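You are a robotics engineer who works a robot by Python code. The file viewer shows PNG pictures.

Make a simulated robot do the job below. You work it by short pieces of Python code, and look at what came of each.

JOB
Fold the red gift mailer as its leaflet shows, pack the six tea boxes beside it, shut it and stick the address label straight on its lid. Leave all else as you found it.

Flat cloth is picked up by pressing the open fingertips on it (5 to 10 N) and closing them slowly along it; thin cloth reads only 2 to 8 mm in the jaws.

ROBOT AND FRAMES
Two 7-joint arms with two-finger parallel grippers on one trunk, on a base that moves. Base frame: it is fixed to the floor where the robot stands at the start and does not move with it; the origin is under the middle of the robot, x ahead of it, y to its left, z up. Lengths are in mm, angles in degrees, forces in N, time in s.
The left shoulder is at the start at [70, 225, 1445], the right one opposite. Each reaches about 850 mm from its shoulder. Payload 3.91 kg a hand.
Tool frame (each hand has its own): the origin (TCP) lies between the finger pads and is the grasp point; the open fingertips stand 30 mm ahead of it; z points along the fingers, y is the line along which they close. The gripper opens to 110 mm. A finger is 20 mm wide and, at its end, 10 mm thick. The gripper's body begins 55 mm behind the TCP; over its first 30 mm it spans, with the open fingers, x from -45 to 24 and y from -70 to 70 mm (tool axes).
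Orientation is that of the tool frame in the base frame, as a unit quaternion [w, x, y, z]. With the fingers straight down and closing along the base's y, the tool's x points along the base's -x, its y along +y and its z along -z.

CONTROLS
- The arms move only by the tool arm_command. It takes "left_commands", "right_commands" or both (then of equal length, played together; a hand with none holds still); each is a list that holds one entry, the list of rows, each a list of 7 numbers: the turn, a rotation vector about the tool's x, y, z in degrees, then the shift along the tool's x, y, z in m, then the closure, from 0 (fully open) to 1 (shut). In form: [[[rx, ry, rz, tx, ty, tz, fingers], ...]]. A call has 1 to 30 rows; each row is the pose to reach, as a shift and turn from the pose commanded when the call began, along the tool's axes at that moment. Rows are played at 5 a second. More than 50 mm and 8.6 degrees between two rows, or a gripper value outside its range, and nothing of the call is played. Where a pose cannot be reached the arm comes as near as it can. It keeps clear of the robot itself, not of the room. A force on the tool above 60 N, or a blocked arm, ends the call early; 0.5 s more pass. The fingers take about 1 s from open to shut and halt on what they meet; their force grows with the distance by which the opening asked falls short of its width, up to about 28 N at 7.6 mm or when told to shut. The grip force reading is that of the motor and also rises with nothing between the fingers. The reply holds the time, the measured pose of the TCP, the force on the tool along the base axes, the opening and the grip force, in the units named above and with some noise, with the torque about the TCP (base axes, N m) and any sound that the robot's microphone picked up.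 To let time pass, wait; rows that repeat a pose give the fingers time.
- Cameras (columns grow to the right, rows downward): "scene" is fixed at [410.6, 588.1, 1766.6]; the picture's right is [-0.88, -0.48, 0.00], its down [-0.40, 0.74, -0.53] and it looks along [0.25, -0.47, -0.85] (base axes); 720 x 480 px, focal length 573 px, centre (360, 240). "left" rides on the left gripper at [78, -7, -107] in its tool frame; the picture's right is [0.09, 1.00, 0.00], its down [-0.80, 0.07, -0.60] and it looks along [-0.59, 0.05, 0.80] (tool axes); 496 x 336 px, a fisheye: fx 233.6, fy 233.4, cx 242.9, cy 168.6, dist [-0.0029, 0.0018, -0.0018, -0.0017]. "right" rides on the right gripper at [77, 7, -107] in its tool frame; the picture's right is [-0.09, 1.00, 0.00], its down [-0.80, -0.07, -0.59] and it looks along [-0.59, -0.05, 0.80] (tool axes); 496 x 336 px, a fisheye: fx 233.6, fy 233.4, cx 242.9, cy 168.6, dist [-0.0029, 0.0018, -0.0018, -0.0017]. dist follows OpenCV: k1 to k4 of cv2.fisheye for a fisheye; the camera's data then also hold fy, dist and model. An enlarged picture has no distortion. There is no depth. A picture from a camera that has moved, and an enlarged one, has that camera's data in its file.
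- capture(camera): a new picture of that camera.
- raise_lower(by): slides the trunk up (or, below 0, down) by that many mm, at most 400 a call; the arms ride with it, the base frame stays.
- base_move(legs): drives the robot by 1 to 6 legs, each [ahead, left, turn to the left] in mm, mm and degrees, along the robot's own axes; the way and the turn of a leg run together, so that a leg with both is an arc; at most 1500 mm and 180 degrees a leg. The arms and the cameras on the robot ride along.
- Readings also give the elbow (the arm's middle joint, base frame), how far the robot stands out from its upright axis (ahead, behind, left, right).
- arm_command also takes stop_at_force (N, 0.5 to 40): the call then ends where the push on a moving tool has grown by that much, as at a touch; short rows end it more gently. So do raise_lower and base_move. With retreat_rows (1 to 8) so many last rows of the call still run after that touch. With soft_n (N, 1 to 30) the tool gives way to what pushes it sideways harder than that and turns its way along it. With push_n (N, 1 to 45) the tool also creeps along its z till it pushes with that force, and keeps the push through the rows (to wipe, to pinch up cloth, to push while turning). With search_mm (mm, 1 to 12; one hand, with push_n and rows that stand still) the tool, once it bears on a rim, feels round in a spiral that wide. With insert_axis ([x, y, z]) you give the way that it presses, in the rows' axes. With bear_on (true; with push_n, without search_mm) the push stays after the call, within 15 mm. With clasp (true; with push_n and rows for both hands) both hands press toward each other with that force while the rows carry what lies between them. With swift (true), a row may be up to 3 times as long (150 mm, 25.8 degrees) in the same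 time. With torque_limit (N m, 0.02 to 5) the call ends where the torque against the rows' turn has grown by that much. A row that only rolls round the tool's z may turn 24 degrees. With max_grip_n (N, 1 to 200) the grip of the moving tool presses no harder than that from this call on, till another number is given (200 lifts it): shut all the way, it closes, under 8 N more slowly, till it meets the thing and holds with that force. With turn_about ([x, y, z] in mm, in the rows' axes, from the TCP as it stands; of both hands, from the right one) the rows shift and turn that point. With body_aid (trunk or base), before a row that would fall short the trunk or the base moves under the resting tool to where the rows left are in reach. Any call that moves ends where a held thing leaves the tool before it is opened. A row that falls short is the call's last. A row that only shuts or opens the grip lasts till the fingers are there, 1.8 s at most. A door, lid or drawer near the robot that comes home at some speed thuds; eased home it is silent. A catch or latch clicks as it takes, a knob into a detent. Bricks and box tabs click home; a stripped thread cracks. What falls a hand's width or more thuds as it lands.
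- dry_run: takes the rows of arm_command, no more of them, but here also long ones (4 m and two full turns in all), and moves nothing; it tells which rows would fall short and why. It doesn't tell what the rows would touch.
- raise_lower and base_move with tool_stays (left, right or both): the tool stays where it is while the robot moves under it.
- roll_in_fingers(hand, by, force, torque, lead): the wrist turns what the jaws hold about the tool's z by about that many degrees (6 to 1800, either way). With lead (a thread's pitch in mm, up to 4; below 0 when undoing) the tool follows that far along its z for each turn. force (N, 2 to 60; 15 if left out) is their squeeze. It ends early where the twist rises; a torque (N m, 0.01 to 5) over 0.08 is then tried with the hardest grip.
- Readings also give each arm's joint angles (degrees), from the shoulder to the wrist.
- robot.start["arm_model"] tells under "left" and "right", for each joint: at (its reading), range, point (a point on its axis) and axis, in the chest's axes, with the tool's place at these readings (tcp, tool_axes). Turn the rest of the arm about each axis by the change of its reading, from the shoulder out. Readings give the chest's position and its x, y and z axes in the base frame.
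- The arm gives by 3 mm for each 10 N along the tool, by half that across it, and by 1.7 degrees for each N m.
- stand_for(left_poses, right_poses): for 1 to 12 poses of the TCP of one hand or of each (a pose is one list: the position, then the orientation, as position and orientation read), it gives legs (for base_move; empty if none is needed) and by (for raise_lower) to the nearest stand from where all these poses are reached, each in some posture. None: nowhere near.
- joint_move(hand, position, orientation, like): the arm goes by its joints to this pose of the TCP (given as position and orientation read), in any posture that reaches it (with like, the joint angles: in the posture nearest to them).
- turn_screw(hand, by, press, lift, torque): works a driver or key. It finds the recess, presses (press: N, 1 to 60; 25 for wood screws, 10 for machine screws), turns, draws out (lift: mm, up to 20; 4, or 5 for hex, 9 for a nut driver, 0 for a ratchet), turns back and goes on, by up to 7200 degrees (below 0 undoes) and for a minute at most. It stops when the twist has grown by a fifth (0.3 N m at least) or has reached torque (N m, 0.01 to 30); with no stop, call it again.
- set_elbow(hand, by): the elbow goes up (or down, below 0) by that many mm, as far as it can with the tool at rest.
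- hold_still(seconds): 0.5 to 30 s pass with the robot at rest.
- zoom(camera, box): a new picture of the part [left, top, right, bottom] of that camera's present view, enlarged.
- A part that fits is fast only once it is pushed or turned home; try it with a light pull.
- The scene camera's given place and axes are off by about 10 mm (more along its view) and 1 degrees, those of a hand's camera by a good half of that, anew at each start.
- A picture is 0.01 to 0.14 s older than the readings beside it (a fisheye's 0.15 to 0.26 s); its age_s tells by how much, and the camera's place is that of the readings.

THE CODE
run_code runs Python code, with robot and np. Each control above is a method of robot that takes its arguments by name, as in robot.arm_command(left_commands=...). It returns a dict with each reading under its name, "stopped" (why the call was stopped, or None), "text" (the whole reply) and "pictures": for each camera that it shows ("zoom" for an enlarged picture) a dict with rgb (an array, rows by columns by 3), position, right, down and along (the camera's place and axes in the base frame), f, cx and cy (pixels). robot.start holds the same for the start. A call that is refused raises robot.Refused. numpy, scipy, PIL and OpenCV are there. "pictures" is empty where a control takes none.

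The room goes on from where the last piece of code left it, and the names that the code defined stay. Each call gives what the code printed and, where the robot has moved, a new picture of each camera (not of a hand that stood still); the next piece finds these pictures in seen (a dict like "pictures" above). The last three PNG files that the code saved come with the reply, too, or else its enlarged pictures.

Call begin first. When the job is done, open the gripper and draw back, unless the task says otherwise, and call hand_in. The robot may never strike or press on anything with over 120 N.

Request:
begin()

```text
The code runs in /workdir/runs/start0.
clock: 0.0
left_position: [341.4, 496.9, 984.4]
left_orientation: [-0.001, 0.0, 1.0, 0.0]
left_ft_force: [0.1, 0.9, -0.1]
left_wrist_torque: [0.01, 0.02, -0.02]
left_finger_gap: 110.0
left_grip_force: 0.2
left_joint angles: [2.7, -1.0, 50.9, 97.0, -18.9, -98.3, -32.2]
left_elbow: [97.3, 237.4, 1145.4]
right_position: [359.8, -103.0, 1017.8]
right_orientation: [-0.001, 0.0, 1.0, -0.001]
right_ft_force: [1.4, 1.0, -0.2]
right_wrist_torque: [-0.01, 0.0, -0.03]
right_finger_gap: 110.0
right_grip_force: 0.2
right_joint angles: [-11.2, 4.4, -22.0, 114.9, -0.8, -102.9, 23.3]
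right_elbow: [28.7, -242.7, 1145.7]
trunk travel left (down, up): [-940.0, 0.0]
robot x, y, heading: [-0.1, 2.2, -0.1]
stands out: [410.0, 265.0, 568.0, 303.0]
chest position: [3.6, 1.3, 1444.8]
chest axes: [[1.0, 0.0, -0.0022], [0.0, 1.0, -0.001], [0.0022, 0.001, 1.0]]
at 0 s; pictures: scene, right, left
```

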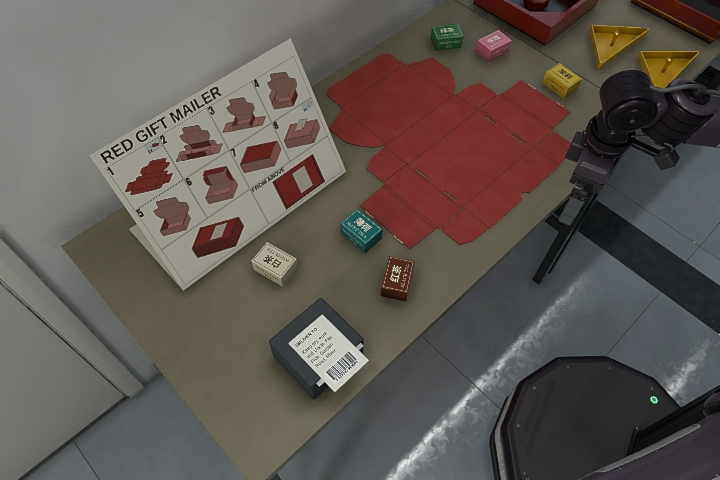

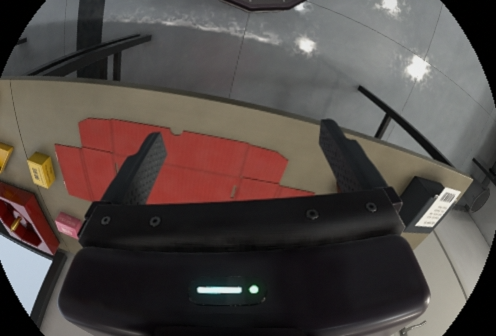

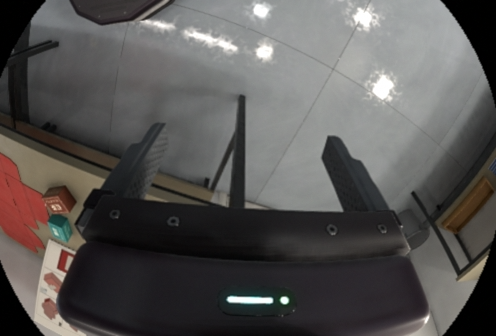

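```python
from PIL import Image
import os, json
def save(img,name):
    Image.fromarray(np.asarray(img).astype(np.uint8)).save(name)
print(robot.start.keys())
for b,n in (([85,35,355,295],'a'),([100,100,230,230],'b'),([210,50,340,180],'c')):
    r=robot.zoom(camera='scene',box=b)
    p=r['pictures']['zoom']; print(p['rgb'].shape,{k:v for k,v in p.items() if k!='rgb'})
    save(p['rgb'],n+'.png')
print(robot.start['arm_model'])
```

```text
dict_keys(['stopped', 'text', 'clock', 'left_position', 'left_orientation', 'left_ft_force', 'left_wrist_torque', 'left_finger_gap', 'left_grip_force', 'left_joint angles', 'left_elbow', 'right_position', 'right_orientation', 'right_ft_force', 'right_wrist_torque', 'right_finger_gap', 'right_grip_force', 'right_joint angles', 'right_elbow', 'trunk travel left (down, up)', 'robot x, y, heading', 'stands out', 'chest position', 'chest axes', 'pictures', 'arm_model'])
(480, 720, 3) {'position': array([ 410.6,  588.1, 1766.6]), 'right': array([-0.879 , -0.4769,  0.    ]), 'down': array([-0.4037,  0.7441, -0.5323]), 'along': array([ 0.2538, -0.4679, -0.8466]), 'f': 1057.9, 'cx': 618.5, 'cy': 378.5, 'age_s': 0.097}
(480, 720, 3) {'position': array([ 410.6,  588.1, 1766.6]), 'right': array([-0.879 , -0.4769,  0.    ]), 'down': array([-0.4037,  0.7441, -0.5323]), 'along': array([ 0.2538, -0.4679, -0.8466]), 'f': 2115.8, 'cx': 1080.0, 'cy': 516.9, 'age_s': 0.097}
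(480, 720, 3) {'position': array([ 410.6,  588.1, 1766.6]), 'right': array([-0.879 , -0.4769,  0.    ]), 'down': array([-0.4037,  0.7441, -0.5323]), 'along': array([ 0.2538, -0.4679, -0.8466]), 'f': 2115.8, 'cx': 673.8, 'cy': 701.5, 'age_s': 0.097}
{'left': {'at': [2.68, -1.0, 50.94, 96.96, -18.88, -98.26, -32.2], 'range': [[-66.0, 170.0], [-23.0, 147.0], [-147.0, 147.0], [2.0, 144.0], [-84.0, 84.0], [-115.0, 115.0], [-172.0, 172.0]], 'point': [[66.8, 153.5, 0.5], [66.8, 223.5, 0.6], [71.2, 222.0, -89.3], [94.1, 234.1, -298.7], [273.1, 455.8, -278.8], [335.9, 495.4, -267.8], [336.1, 495.4, -322.8]], 'axis': [[0.0, -1.0, -0.001], [0.9988, 0.0, 0.049], [-0.049, 0.0165, 0.9987], [0.775, -0.6301, 0.0484], [-0.125, -0.0777, 0.9891], [0.5329, -0.8462, 0.0009], [-0.0035, -0.0012, 1.0]], 'slides': [False, False, False, False, False, False, False], 'tcp': [336.5, 495.6, -457.8], 'tool_axes': [[-1.0, -0.0001, -0.0035], [-0.0001, 1.0, 0.0012], [0.0035, 0.0012, -1.0]]}, 'right': {'at': [-11.15, 4.4, -22.04, 114.91, -0.82, -102.87, 23.25], 'range': [[-66.0, 170.0], [-23.0, 147.0], [-147.0, 147.0], [2.0, 144.0], [-84.0, 84.0], [-115.0, 115.0], [-172.0, 172.0]], 'point': [[66.8, -156.5, 0.2], [66.8, -226.5, 0.1], [49.6, -233.3, -88.0], [27.6, -241.7, -297.6], [288.4, -134.1, -252.6], [355.6, -105.3, -235.7], [355.8, -105.2, -290.7]], 'axis': [[0.0, -1.0, -0.001], [-0.9815, -0.0002, 0.1912], [-0.1907, -0.0757, -0.9787], [0.3819, -0.9242, -0.0029], [0.208, 0.089, -0.9741], [0.3947, -0.9188, 0.0003], [0.0034, 0.0011, -1.0]], 'slides': [False, False, False, False, False, False, False], 'tcp': [356.2, -105.1, -425.7], 'tool_axes': [[-1.0, 0.0001, -0.0034], [0.0001, 1.0, 0.0011], [0.0034, 0.0011, -1.0]]}}
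at 0 s; pictures: a.png, b.png, c.png
```

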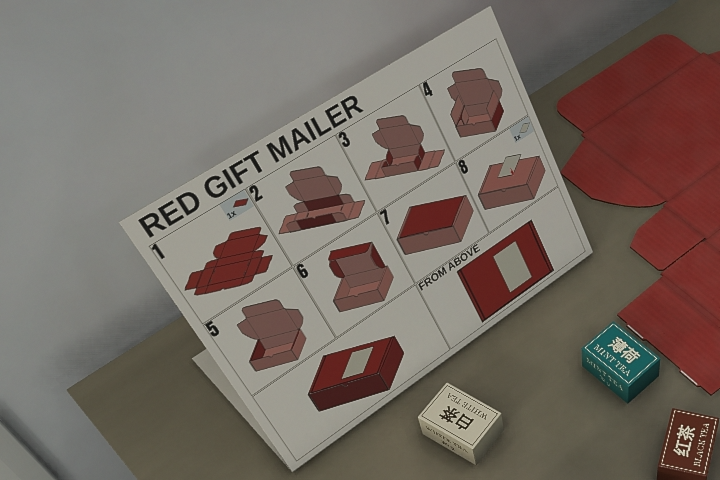

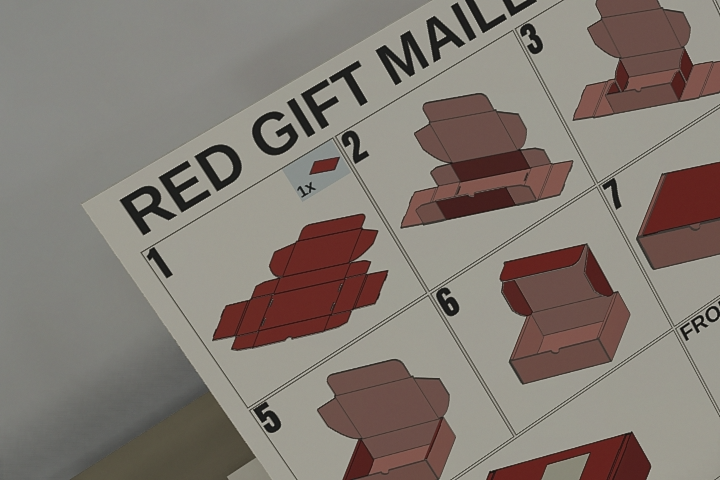

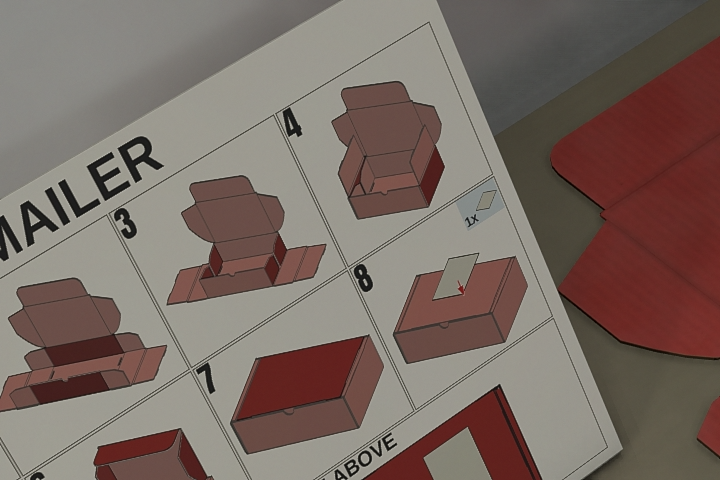

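```python
def zoom(cam,box,name=None):
    r=robot.zoom(camera=cam,box=[int(b) for b in box])
    p=r['pictures']['zoom']
    if name: save(p['rgb'],name)
    return p
import cv2
ims=[]
for c in ((150,177),(198,143),(243,115),(283,92),(173,215),(220,183),(261,157),(302,130),(218,236),(297,181)):
    p=zoom('scene',[c[0]-45,c[1]-30,c[0]+45,c[1]+30])
    ims.append(p['rgb'])
save(np.vstack([np.hstack(ims[0:2]),np.hstack(ims[2:4])]),'a.png')
save(np.vstack([np.hstack(ims[4:6]),np.hstack(ims[6:8])]),'b.png')
save(np.hstack(ims[8:10]),'c.png')
```

```text
at 0 s; pictures: a.png, b.png, c.png
```

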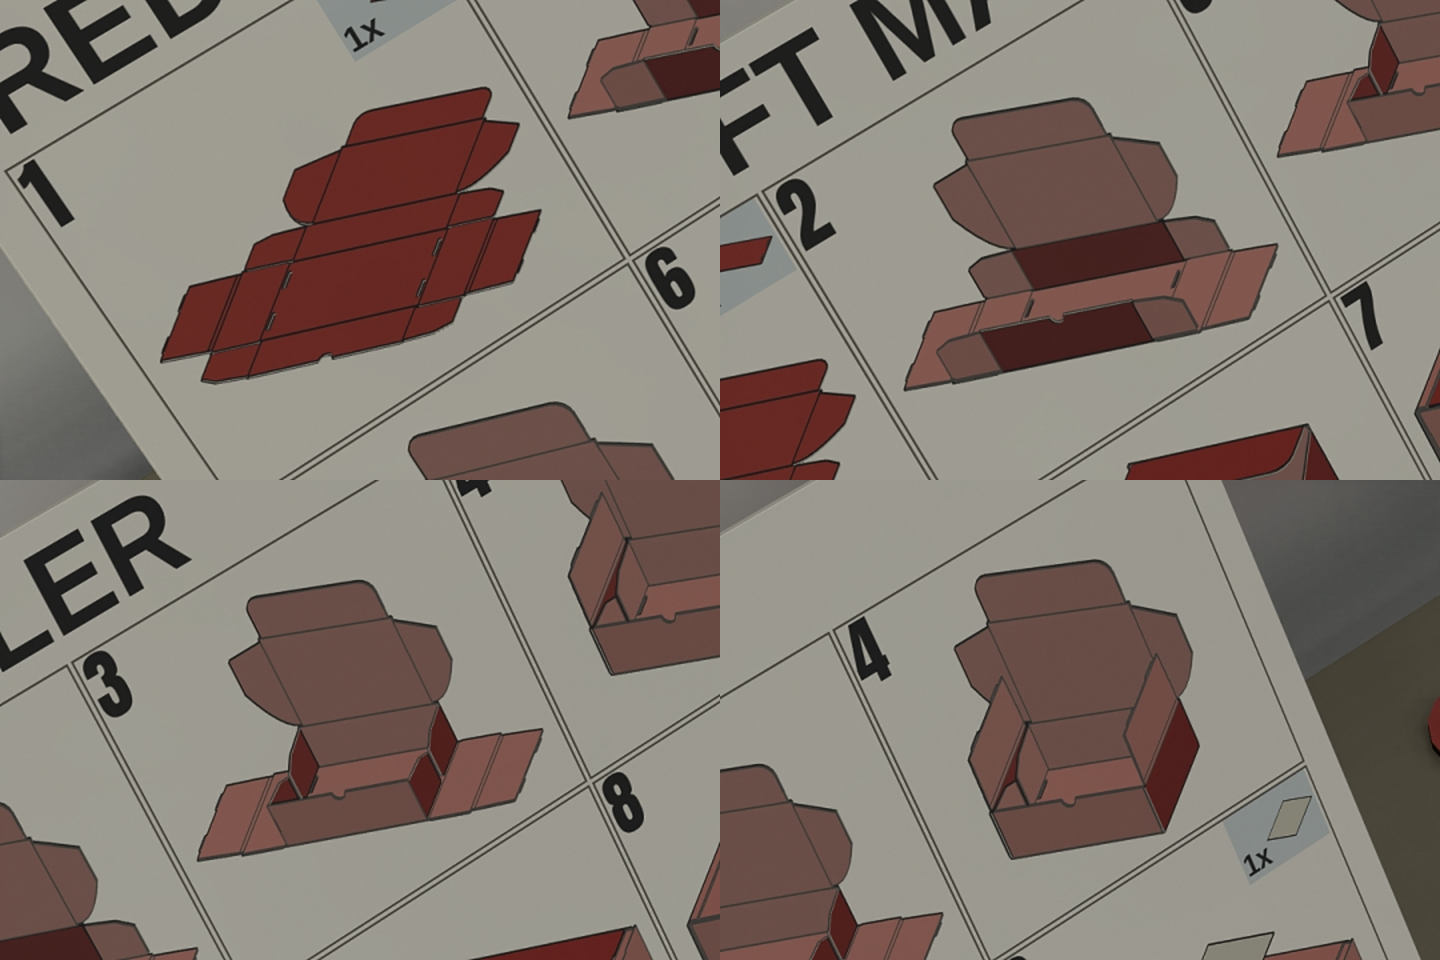

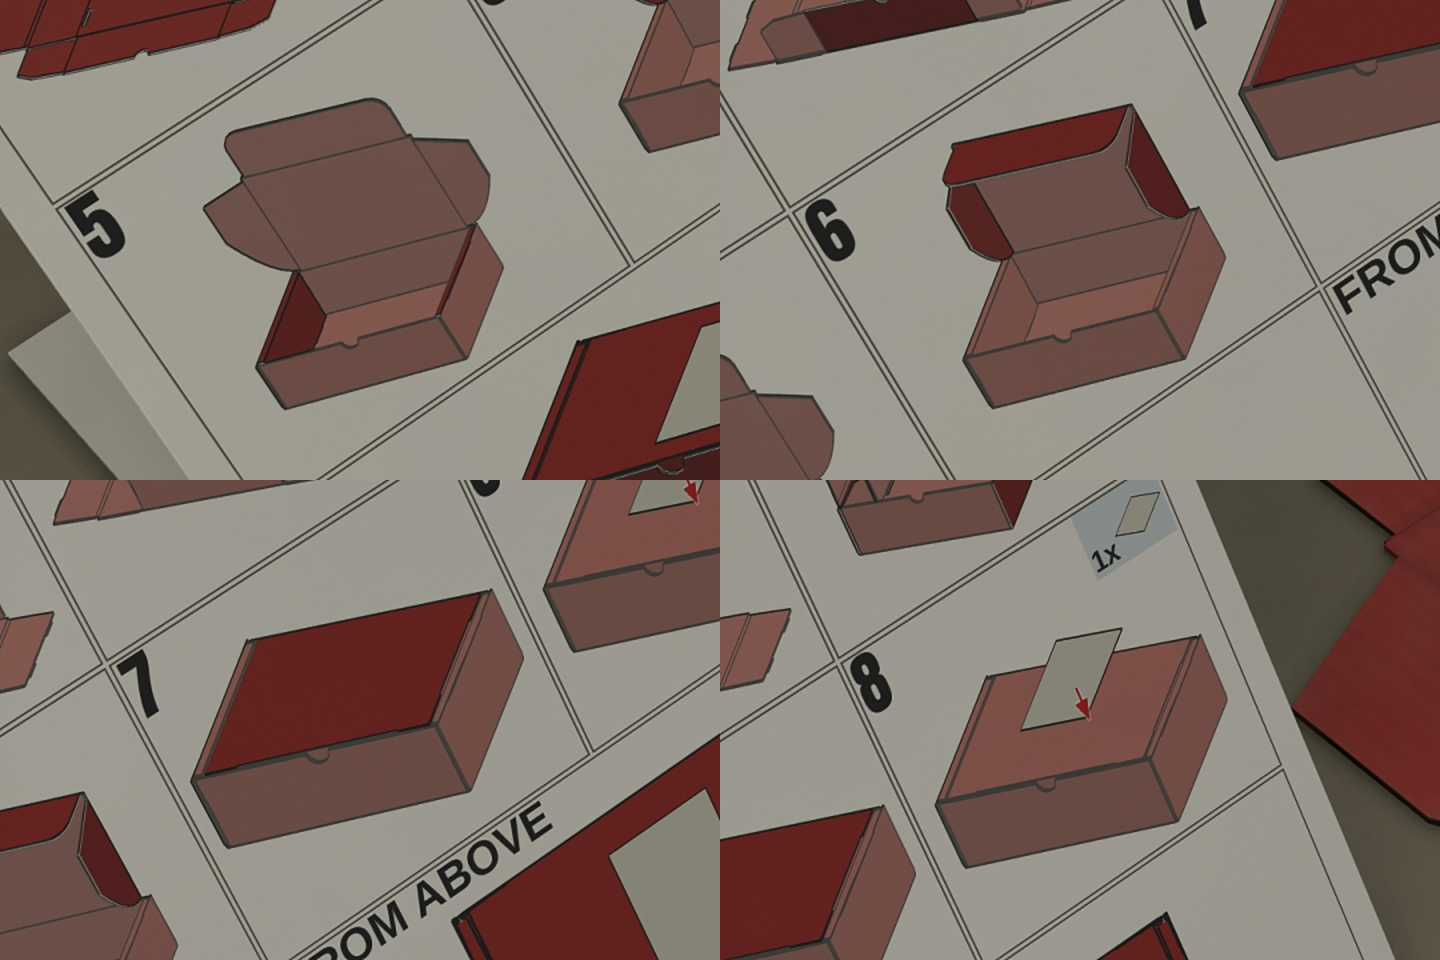

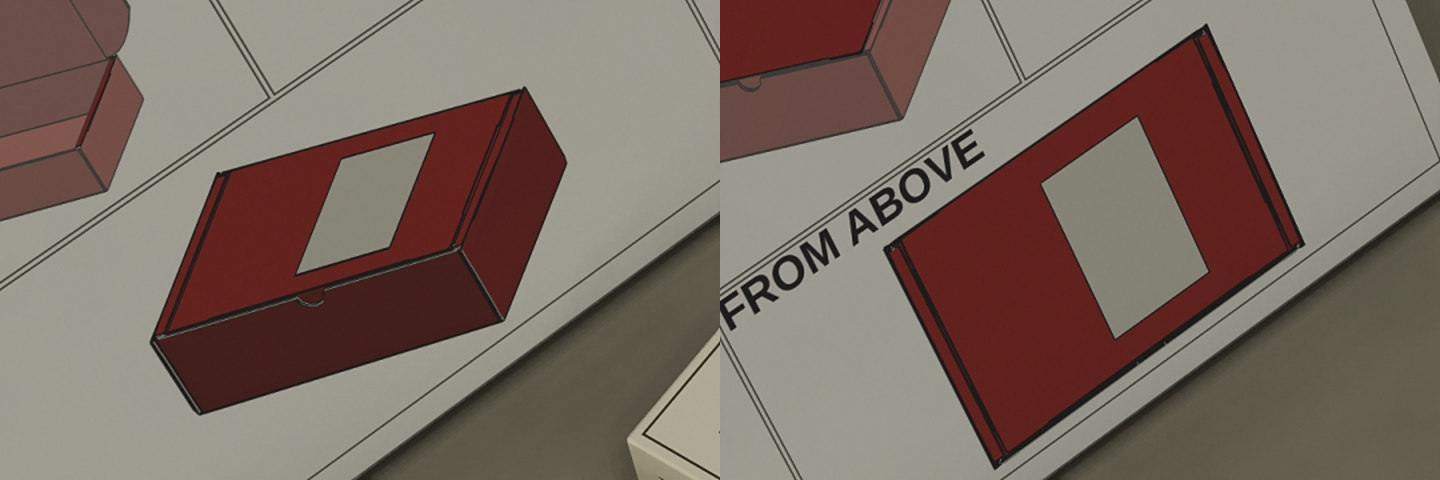

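```python
pz=zoom('scene',[300,40,600,260],'a.png')
p=zoom('scene',[240,280,400,400],'b.png')
p=zoom('scene',[410,0,620,120],'c.png')
```

```text
at 0 s; pictures: a.png, b.png, c.png
```

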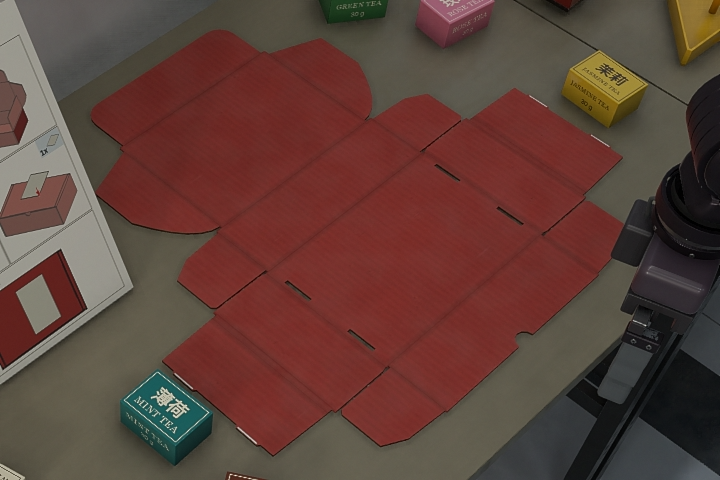

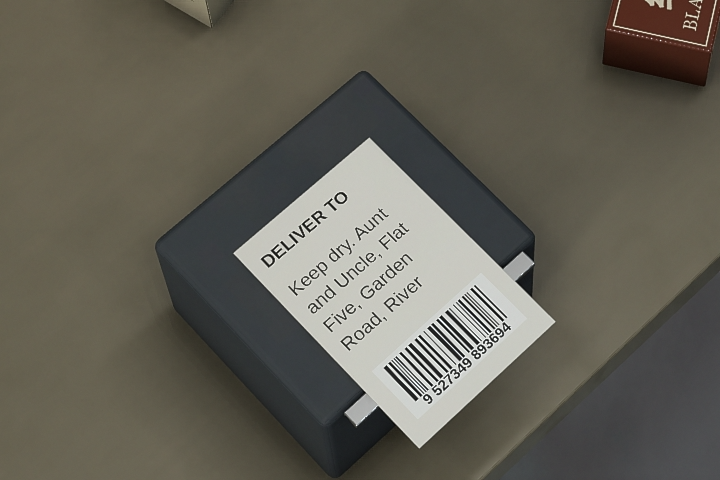

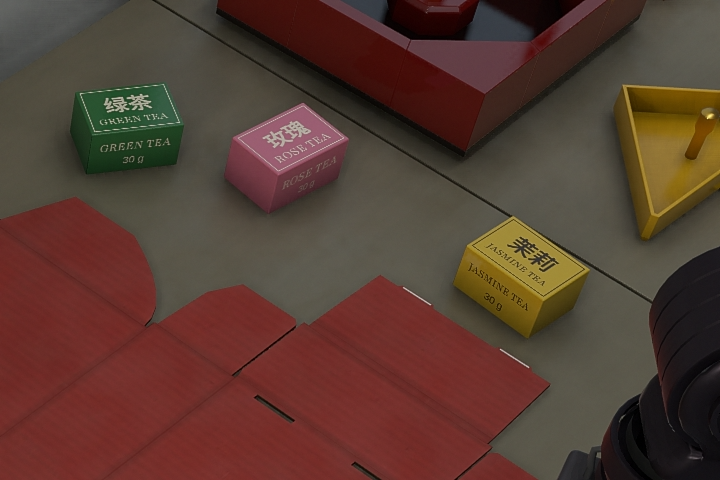

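```python
from scipy.spatial.transform import Rotation as Rot
np.set_printoptions(precision=1,suppress=True,linewidth=160)
def ray(p,u,v):
    if p.get('model') or p.get('dist') is not None:
        K=np.array([[p['f'],0,p['cx']],[0,p.get('fy',p['f']),p['cy']],[0,0,1.]])
        xd=(u-p['cx'])/p['f']; yd=(v-p['cy'])/p.get('fy',p['f'])
        td=np.hypot(xd,yd); k=p['dist']; t=td
        for _ in range(10):
            t=td/(1+k[0]*t**2+k[1]*t**4+k[2]*t**6+k[3]*t**8)
        s=np.sin(t)/max(td,1e-9)
        d=np.array(p['right'])*xd*s+np.array(p['down'])*yd*s+np.array(p['along'])*np.cos(t)
    else:
        d=np.array(p['right'])*(u-p['cx'])/p['f']+np.array(p['down'])*(v-p['cy'])/p['f']+np.array(p['along'])
    return np.array(p['position'],float),d/np.linalg.norm(d)
def onz(p,u,v,z):
    o,d=ray(p,u,v); return o+d*(z-o[2])/d[2]
def proj(p,X):
    X=np.asarray(X,float); q=X-np.array(p['position'])
    x=q@np.array(p['right']); y=q@np.array(p['down']); z=q@np.array(p['along'])
    if p.get('dist') is not None:
        r=np.hypot(x,y); t=np.arctan2(r,z); k=p['dist']
        td=t*(1+k[0]*t**2+k[1]*t**4+k[2]*t**6+k[3]*t**8); s=td/np.maximum(r,1e-9)
        return np.stack([p['cx']+p['f']*x*s,p['cy']+p.get('fy',p['f'])*y*s],-1)
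    return np.stack([p['cx']+p['f']*x/z,p['cy']+p['f']*y/z],-1)
def tri(rays):
    A=np.zeros((3,3));b=np.zeros(3)
    for o,d in rays:
        M=np.eye(3)-np.outer(d,d);A+=M;b+=M@o
    X=np.linalg.solve(A,b)
    return X,[np.linalg.norm(np.cross(X-o,d)) for o,d in rays]
pr=robot.start['pictures']['right']; print({k:v for k,v in pr.items() if k!='rgb'})
pzr=zoom('right',[40,90,340,290],'a.png'); print({k:v for k,v in pzr.items() if k!='rgb'})
print(tri([ray(pz,524,334),ray(pr,177,133)]))
```

```text
{'position': array([ 284.8,  -95.3, 1124.8]), 'right': array([ 0.1,  1. , -0. ]), 'down': array([ 0.8, -0.1,  0.6]), 'along': array([ 0.6, -0.1, -0.8]), 'f': 233.6, 'cx': 242.9, 'cy': 168.6, 'fy': 233.4, 'dist': array([-0.,  0., -0., -0.]), 'model': 'fisheye', 'age_s': 0.167}
{'position': array([ 284.8,  -95.3, 1124.8]), 'right': array([ 0.1,  1. , -0. ]), 'down': array([ 0.8, -0.1,  0.6]), 'along': array([ 0.6, -0.1, -0.8]), 'f': 263.7, 'cx': 366.2, 'cy': 202.7, 'age_s': 0.167}
(array([ 450.3, -221. ,  789.3]), [np.float64(1.7384792578602328), np.float64(1.7384792578603192)])
at 0 s; pictures: a.png
```

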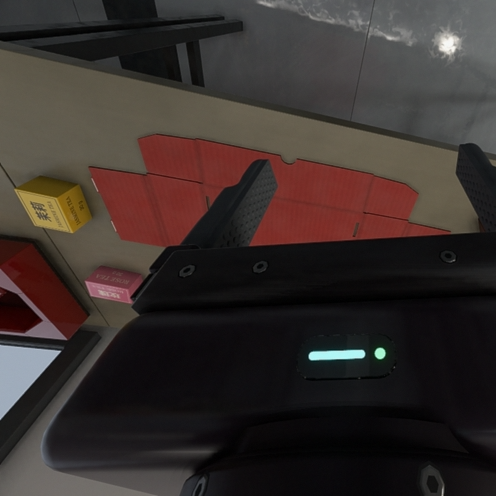

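```python
def ortho(p,z,xr,yr,s=1.0,grid=50,name=None,marks=None):
    # top view: up = +x, left = +y
    xs=np.arange(xr[1],xr[0],-1/s); ys=np.arange(yr[1],yr[0],-1/s)
    Y,X=np.meshgrid(ys,xs); P=np.stack([X,Y,np.full_like(X,z)],-1)
    uv=proj(p,P).astype(np.float32)
    im=cv2.remap(np.ascontiguousarray(p['rgb']),uv[...,0]-0.5*0,uv[...,1],cv2.INTER_CUBIC)
    im=np.ascontiguousarray(im)
    if grid:
        ov=im.copy()
        for x in range(int(np.ceil(xr[0]/grid)*grid),int(xr[1]),grid):
            r=int(round((xr[1]-x)*s)); cv2.line(ov,(0,r),(im.shape[1],r),(255,255,0),1); cv2.putText(im,str(x),(2,r-2),0,0.4,(255,255,255),1);cv2.putText(ov,str(x),(2,r-2),0,0.4,(255,255,255),1)
        for y in range(int(np.ceil(yr[0]/grid)*grid),int(yr[1]),grid):
            c=int(round((yr[1]-y)*s)); cv2.line(ov,(c,0),(c,im.shape[0]),(255,255,0),1); cv2.putText(im,str(y),(c+2,12),0,0.4,(255,255,255),1);cv2.putText(ov,str(y),(c+2,12),0,0.4,(255,255,255),1)
        im=cv2.addWeighted(im,0.75,ov,0.25,0)
    if name: save(im,name)
    return im
ps=robot.start['pictures']['scene']
ortho(ps,790,(350,1050),(-750,600),1.0,name='a.png')
ortho(pz,790,(400,950),(-520,80),2.0,name='b.png')
for a,b in (((382,446),(419,192)),((620,157),(90,167)),((517,88),(121,238))):
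    print(tri([ray(pz,*a),ray(pzr,*b)]))
```

```text
(array([520.1, -36.1, 790. ]), [np.float64(2.520978912435004), np.float64(2.520978912435019)])
(array([ 441.6, -526.4,  768.8]), [np.float64(4.200707170872729), np.float64(4.200707170872624)])
(array([ 576.8, -560.2,  780.5]), [np.float64(2.962661964140083), np.float64(2.962661964140003)])
at 0 s; pictures: a.png, b.png
```

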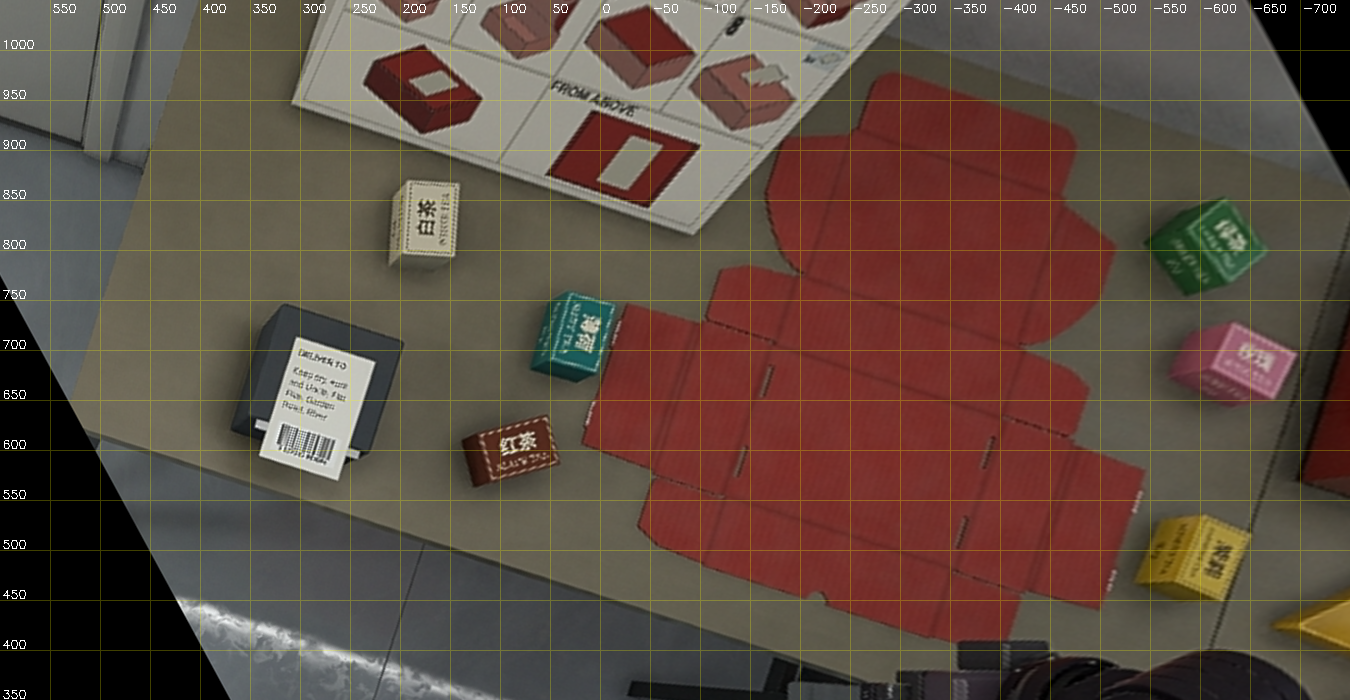

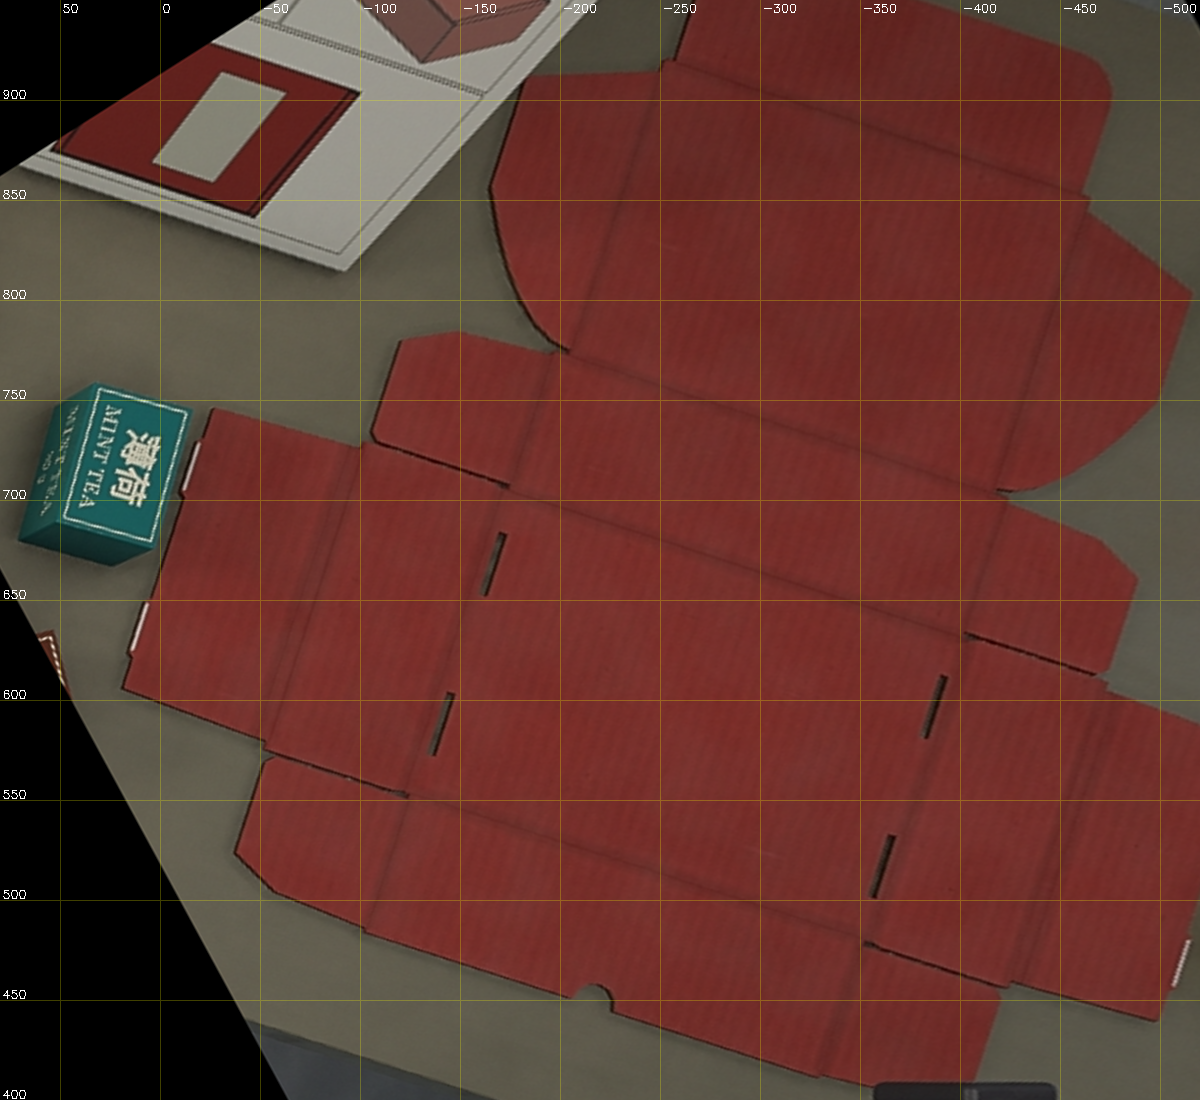

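```python
pl=robot.start['pictures']['left']
a=ortho(ps,20,(-400,1000),(-1000,800),0.4,grid=200)
b=ortho(pr,20,(-400,1000),(-1000,800),0.4,grid=200)
c=ortho(pl,20,(-400,1000),(-1000,800),0.4,grid=200)
save(np.hstack([a,b]),'a.png');save(c,'b.png')
p=zoom('scene',[420,180,720,480],'c.png')
```

```text
at 0 s; pictures: a.png, b.png, c.png
```

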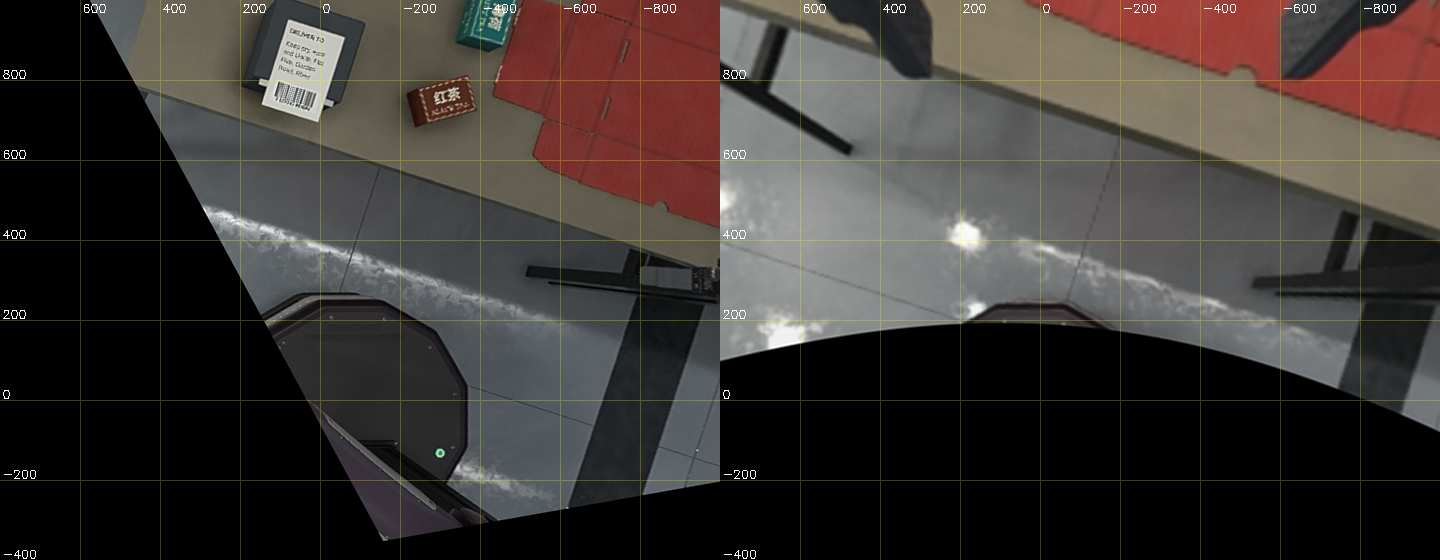

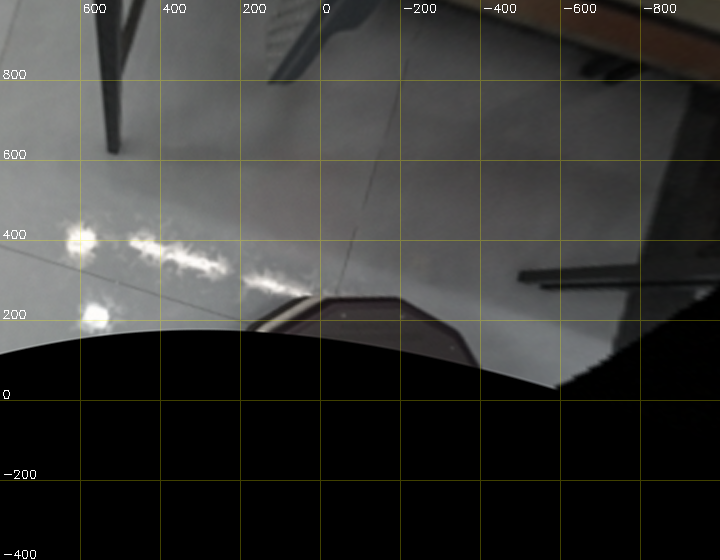

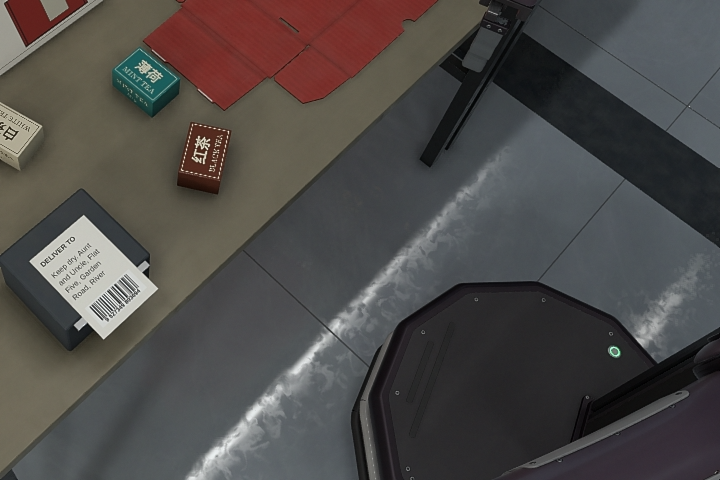

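```python
r=robot.base_move(legs=[[0,0,-17.3],[190,-75,0]])
print(r['text'])
```

```text
clock: 3.3
left_position: [632.7, 247.3, 984.5]
left_orientation: [-0.001, 0.149, 0.989, -0.001]
left_ft_force: [0.8, 0.3, 0.5]
left_wrist_torque: [0.01, -0.01, 0.0]
left_finger_gap: 110.0
left_grip_force: 0.0
left_joint angles: [2.7, -1.0, 51.0, 96.9, -18.9, -98.3, -32.3]
left_elbow: [321.9, 67.0, 1145.3]
right_position: [473.1, -332.1, 1018.0]
right_orientation: [-0.002, 0.15, 0.989, 0.0]
right_ft_force: [-0.2, -0.1, -0.6]
right_wrist_torque: [0.0, 0.02, 0.01]
right_finger_gap: 110.0
right_grip_force: 0.1
right_joint angles: [-11.1, 4.4, -22.1, 115.0, -0.8, -103.0, 23.3]
right_elbow: [118.6, -367.6, 1146.4]
trunk travel left (down, up): [-940.0, 0.0]
robot x, y, heading: [160.2, -130.6, -17.3]
stands out: [410.0, 265.0, 568.0, 303.0]
chest position: [163.4, -126.2, 1444.3]
chest axes: [[0.9553, -0.2956, -0.0029], [0.2956, 0.9553, -0.0008], [0.003, 0.0, 1.0]]
at 3 s; pictures: scene, right, left
```

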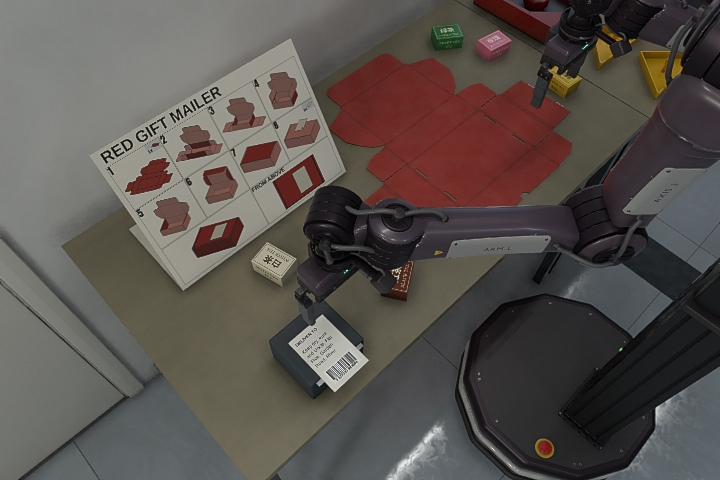

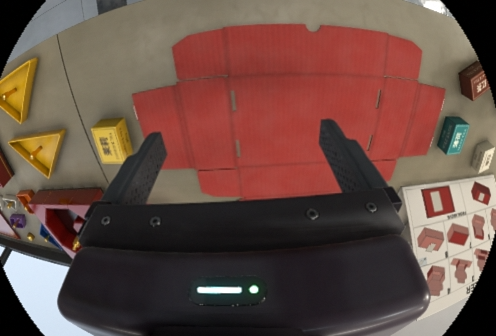

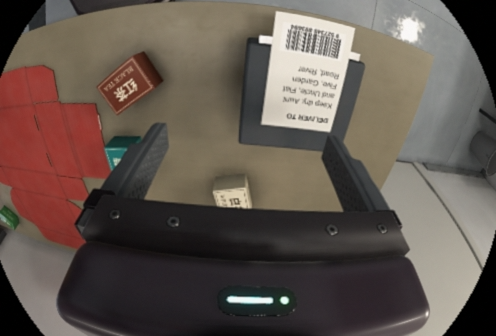

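```python
TH=np.radians(-17.3); O=np.array([590,-265,790.])
RT=Rot.from_euler('z',TH)
def Wp(p): return RT.apply(np.asarray(p,float))+O
def Tp(p): return RT.inv().apply(np.asarray(p,float)-O)
def q2R(q): return Rot.from_quat([q[1],q[2],q[3],q[0]])
def R2q(R):
    q=R.as_quat(); return [float(q[3]),float(q[0]),float(q[1]),float(q[2])]
def camT(p):
    q=dict(p); q['position']=Tp(p['position'])
    for k in ('right','down','along'): q[k]=RT.inv().apply(p[k])
    return q
def meas(r,h): return Tp(r[h+'_position']), RT.inv()*q2R(r[h+'_orientation'])
def force(r,h): return RT.inv().apply(r[h+'_ft_force'])
S={}; LAST={'r':r}
def sync(h,r=None):
    r=r or LAST['r']; p,R=meas(r,h)
    S[h]=[p,R,S[h][2] if h in S else 0.0]
sync('left');sync('right')
def ori(z,x=None,y=None):
    z=np.array(z,float);z/=np.linalg.norm(z)
    if x is not None:
        x=np.array(x,float);x-=z*(x@z);x/=np.linalg.norm(x);y=np.cross(z,x)
    else:
        y=np.array(y,float);y-=z*(y@z);y/=np.linalg.norm(y);x=np.cross(y,z)
    return Rot.from_matrix(np.column_stack([x,y,z]))
DOWN=ori([0,0,-1],x=[-1,0,0])
def Rz(a): return Rot.from_euler('z',a,degrees=True)
def Ru(a): return Rot.from_euler('x',a,degrees=True)
def Rv(a): return Rot.from_euler('y',a,degrees=True)
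def G(gap): return float(np.clip(1-gap/110.,0,1))
def interp(start,wps,step=40,astep=7.5):
    out=[];p0,R0,g0=start
    for w in wps:
        p1=np.array(w[0],float) if w[0] is not None else p0
        R1=w[1] if len(w)>1 and w[1] is not None else R0
        g1=w[2] if len(w)>2 and w[2] is not None else g0
        rv=(R0.inv()*R1).as_rotvec()
        n=max(1,int(np.ceil(np.linalg.norm(p1-p0)/step-1e-6)),int(np.ceil(np.degrees(np.linalg.norm(rv))/astep-1e-6)))
        for i in range(1,n+1):
            out.append([p0+(p1-p0)*i/n,R0*Rot.from_rotvec(rv*i/n),g1])
        p0,R0,g0=p1,R1,g1
    return out
def rows(h,poses):
    p0,R0,_=S[h]
    return [[*map(float,(R0.inv()*R).as_rotvec(degrees=True)),*map(float,R0.inv().apply(p-p0)/1000),float(g)] for p,R,g in poses]
def status(r,hs=('left','right')):
    for h in hs:
        p,R=meas(r,h); M=R.as_matrix()
        e=np.degrees((S[h][1].inv()*R).magnitude())
        print(f" {h}: p={p} err={p-S[h][0]} aerr={e:.1f} F={force(r,h)} gap={r[h+'_finger_gap']} gf={r[h+'_grip_force']} j={np.round(r[h+'_joint angles']).astype(int)}")
KNOWN=('clock','left_','right_','trunk travel','robot x','stands out','chest ')
def extra(r):
    return [l for l in r['text'].split('\n') if l.strip() and not l.startswith(KNOWN)]
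def go(left=None,right=None,step=40,astep=7.5,quiet=False,**kw):
    P={}
    if left is not None: P['left']=interp(S['left'],left,step,astep)
    if right is not None: P['right']=interp(S['right'],right,step,astep)
    n=max(len(v) for v in P.values())
    for h in P: P[h]=P[h]+[P[h][-1]]*(n-len(P[h]))
    for i in range(0,n,30):
        a={h+'_commands':[rows(h,P[h][i:i+30])] for h in P}
        r=robot.arm_command(**a,**kw); LAST['r']=r
        ex=extra(r)
        if ex and not quiet: print('  >>',ex)
        for h in P: S[h]=list(P[h][i:i+30][-1])
        if r['stopped']:
            if not quiet: print('  STOPPED:',r['stopped'])
            for h in P: sync(h,r)
            break
    if not quiet: status(r,P.keys())
    return r
def dry(h,wps):
    P=interp(S[h],wps,step=150,astep=30)
    r=robot.dry_run(**{h+'_commands':[rows(h,P[:30])]}); return r['text']
def cap(cam): return camT(robot.capture(camera=cam)['pictures'][cam])
def zT(cam,box,name=None): return camT(zoom(cam,box,name))
pR=cap('right'); pS=zT('scene',[300,40,600,260])
ortho(pR,0,(-230,400),(-400,400),1.5,name='a.png')
ortho(pS,0,(-230,400),(-400,400),1.5,name='b.png')
z1=zT('right',[110,0,370,200],'c.png')
print(S)
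```

```text
{'left': [array([-111.6,  501.8,  194.5]), Rotation.from_matrix(array([[-1., -0., -0.],
                            [-0.,  1., -0.],
                            [ 0., -0., -1.]])), 0.0], 'right': [array([-91.7, -98.8, 228. ]), Rotation.from_matrix(array([[-1., -0., -0.],
                            [-0.,  1., -0.],
                            [ 0., -0., -1.]])), 0.0]}
at 3 s; pictures: a.png, b.png, c.png
```

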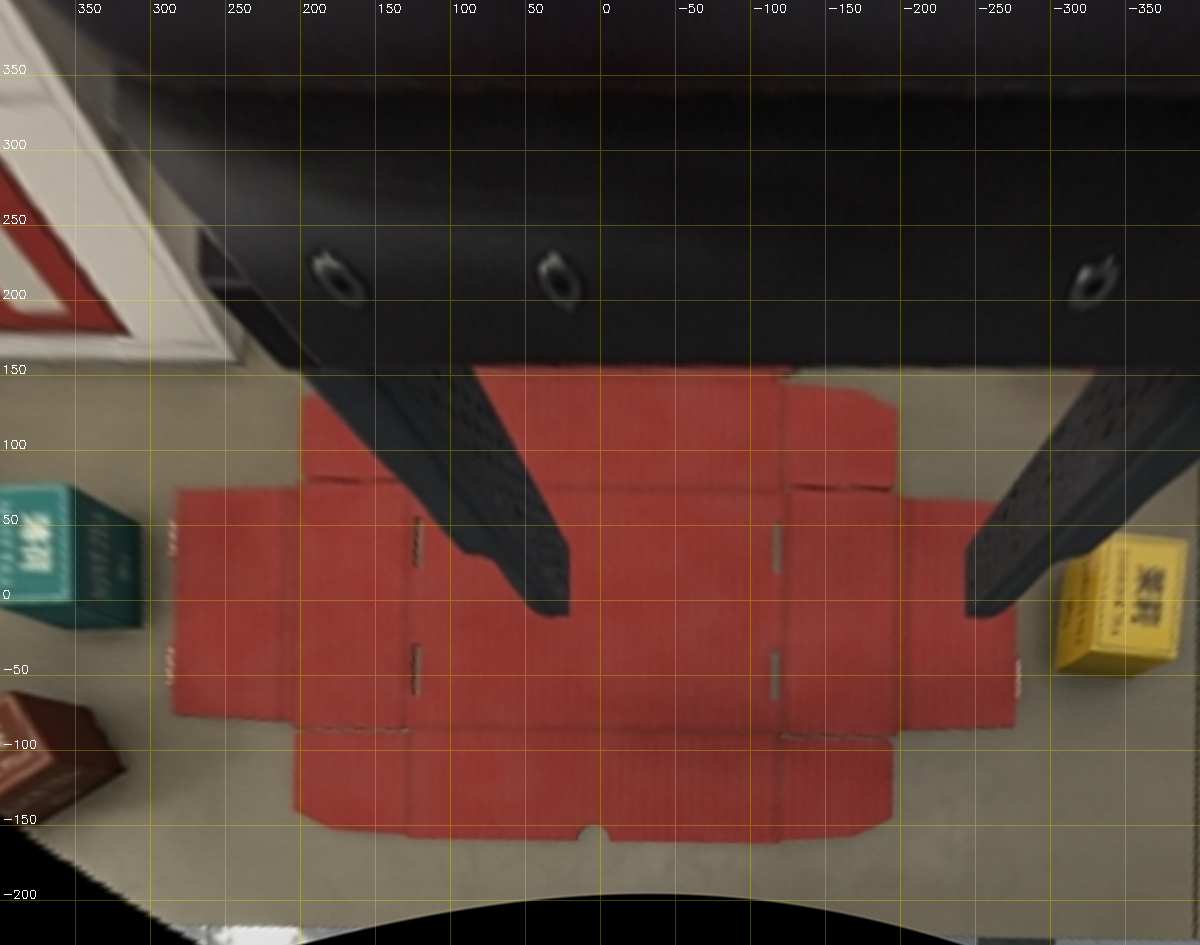

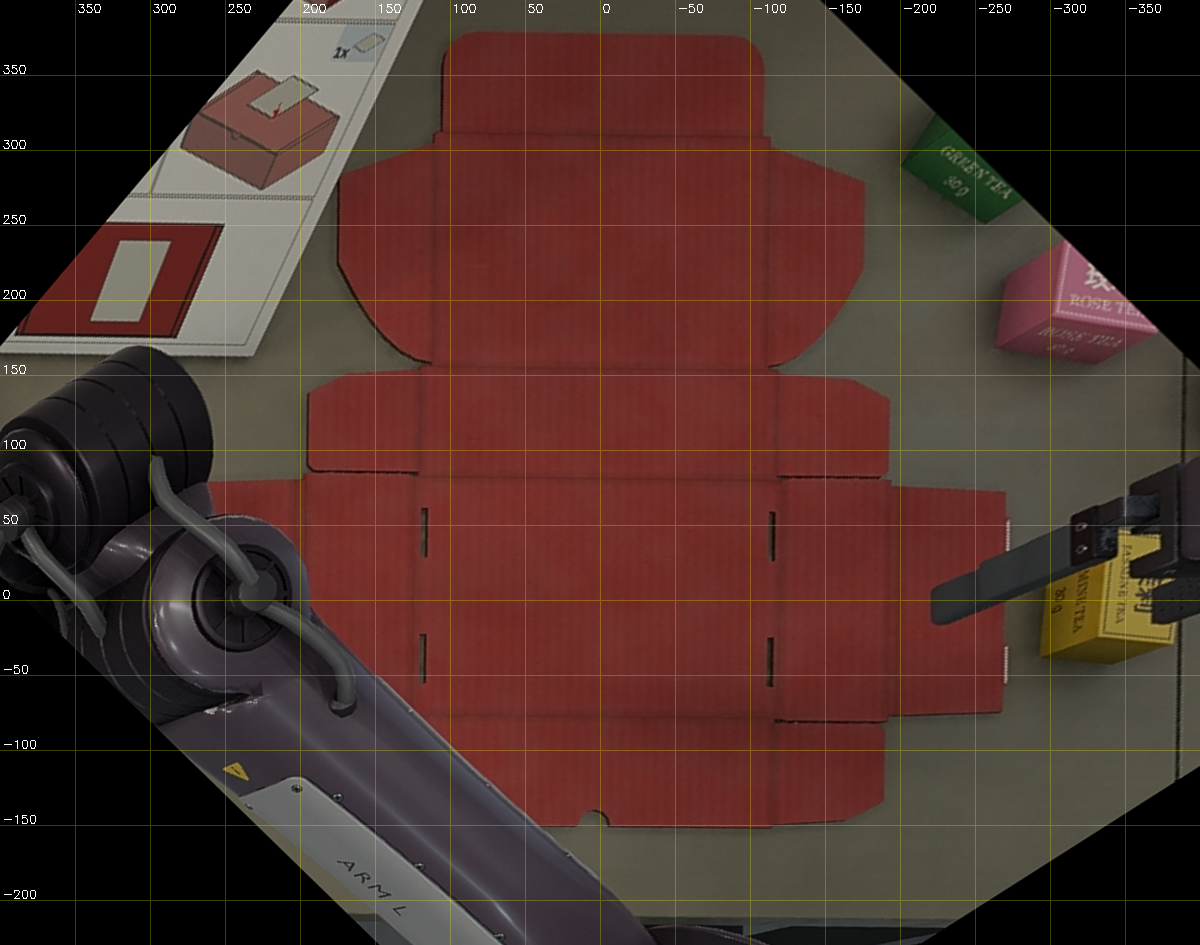

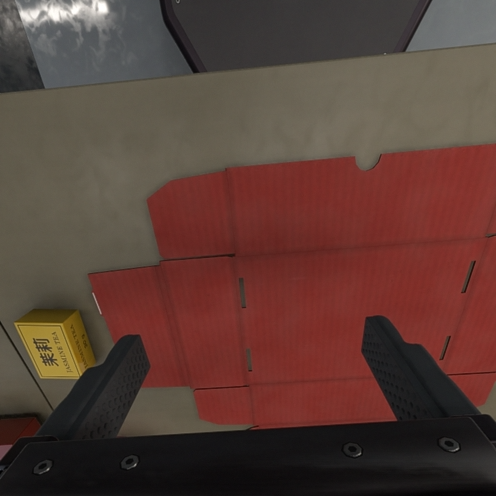

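```python
r=go(right=[([-185,-100,100],DOWN,1.0)])
r=go(right=[([-185,-100,70],DOWN,1.0)])
r=go(right=[([-185,-100,20],DOWN,1.0)],step=2,stop_at_force=3)
print(r['text'])
```

```text
>> ["right joints allow a turn about the tool's z of: [130.0, -350.0]"]
 right: p=[-186.5 -102.    99.9] err=[-1.5 -2.  -0.1] aerr=0.3 F=[-0.1 -0.6  0.4] gap=0.0 gf=19.2 j=[-24  14 -28 107   2 -78  29]
  >> ["right joints allow a turn about the tool's z of: [100.0, -340.0]"]
 right: p=[-184.  -102.2   70.9] err=[ 1.  -2.2  0.9] aerr=0.2 F=[-1.4  0.2 -0.3] gap=0.0 gf=19.8 j=[-23  13 -29 101   2 -74  29]
  >> ["right joints allow a turn about the tool's z of: [80.0, -340.0]", "stopped in row 17 (right hand): the force on the tool changed by as much as was asked; the commanded pose now lies on the row's line, as far along as the tool got"]
  STOPPED: stopped in row 17 (right hand): the force on the tool changed by as much as was asked; the commanded pose now lies on the row's line, as far along as the tool got
 right: p=[-184.8 -100.9   39.1] err=[0. 0. 0.] aerr=0.0 F=[-0.3  0.7  2.4] gap=0.0 gf=19.7 j=[-21  12 -29  94   2 -70  29]
clock: 9.7
left_position: [631.9, 246.5, 983.4]
left_orientation: [-0.001, 0.149, 0.989, -0.001]
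left_ft_force: [-0.1, 0.1, -0.5]
left_wrist_torque: [0.02, -0.01, 0.03]
left_finger_gap: 110.0
left_grip_force: 0.1
left_joint angles: [2.8, -0.9, 50.9, 96.8, -18.8, -98.3, -32.2]
left_elbow: [321.9, 67.0, 1145.3]
right_position: [383.6, -306.4, 829.1]
right_orientation: [0.0, 0.15, 0.989, -0.001]
right_ft_force: [-0.1, 0.8, 2.4]
right_wrist_torque: [0.03, 0.05, 0.01]
right_finger_gap: 0.0
right_grip_force: 19.7
right_joint angles: [-20.9, 11.5, -29.0, 93.8, 2.0, -69.9, 29.2]
right_elbow: [60.4, -385.0, 1162.0]
right joints allow a turn about the tool's z of: [80.0, -340.0]
trunk travel left (down, up): [-940.0, 0.0]
robot x, y, heading: [160.1, -130.7, -17.3]
stands out: [392.0, 265.0, 568.0, 344.0]
chest position: [161.3, -127.1, 1444.4]
chest axes: [[0.9553, -0.2955, -0.0017], [0.2955, 0.9553, -0.0009], [0.0019, 0.0003, 1.0]]
stopped in row 17 (right hand): the force on the tool changed by as much as was asked; the commanded pose now lies on the row's line, as far along as the tool got
at 10 s; pictures: scene, right
```

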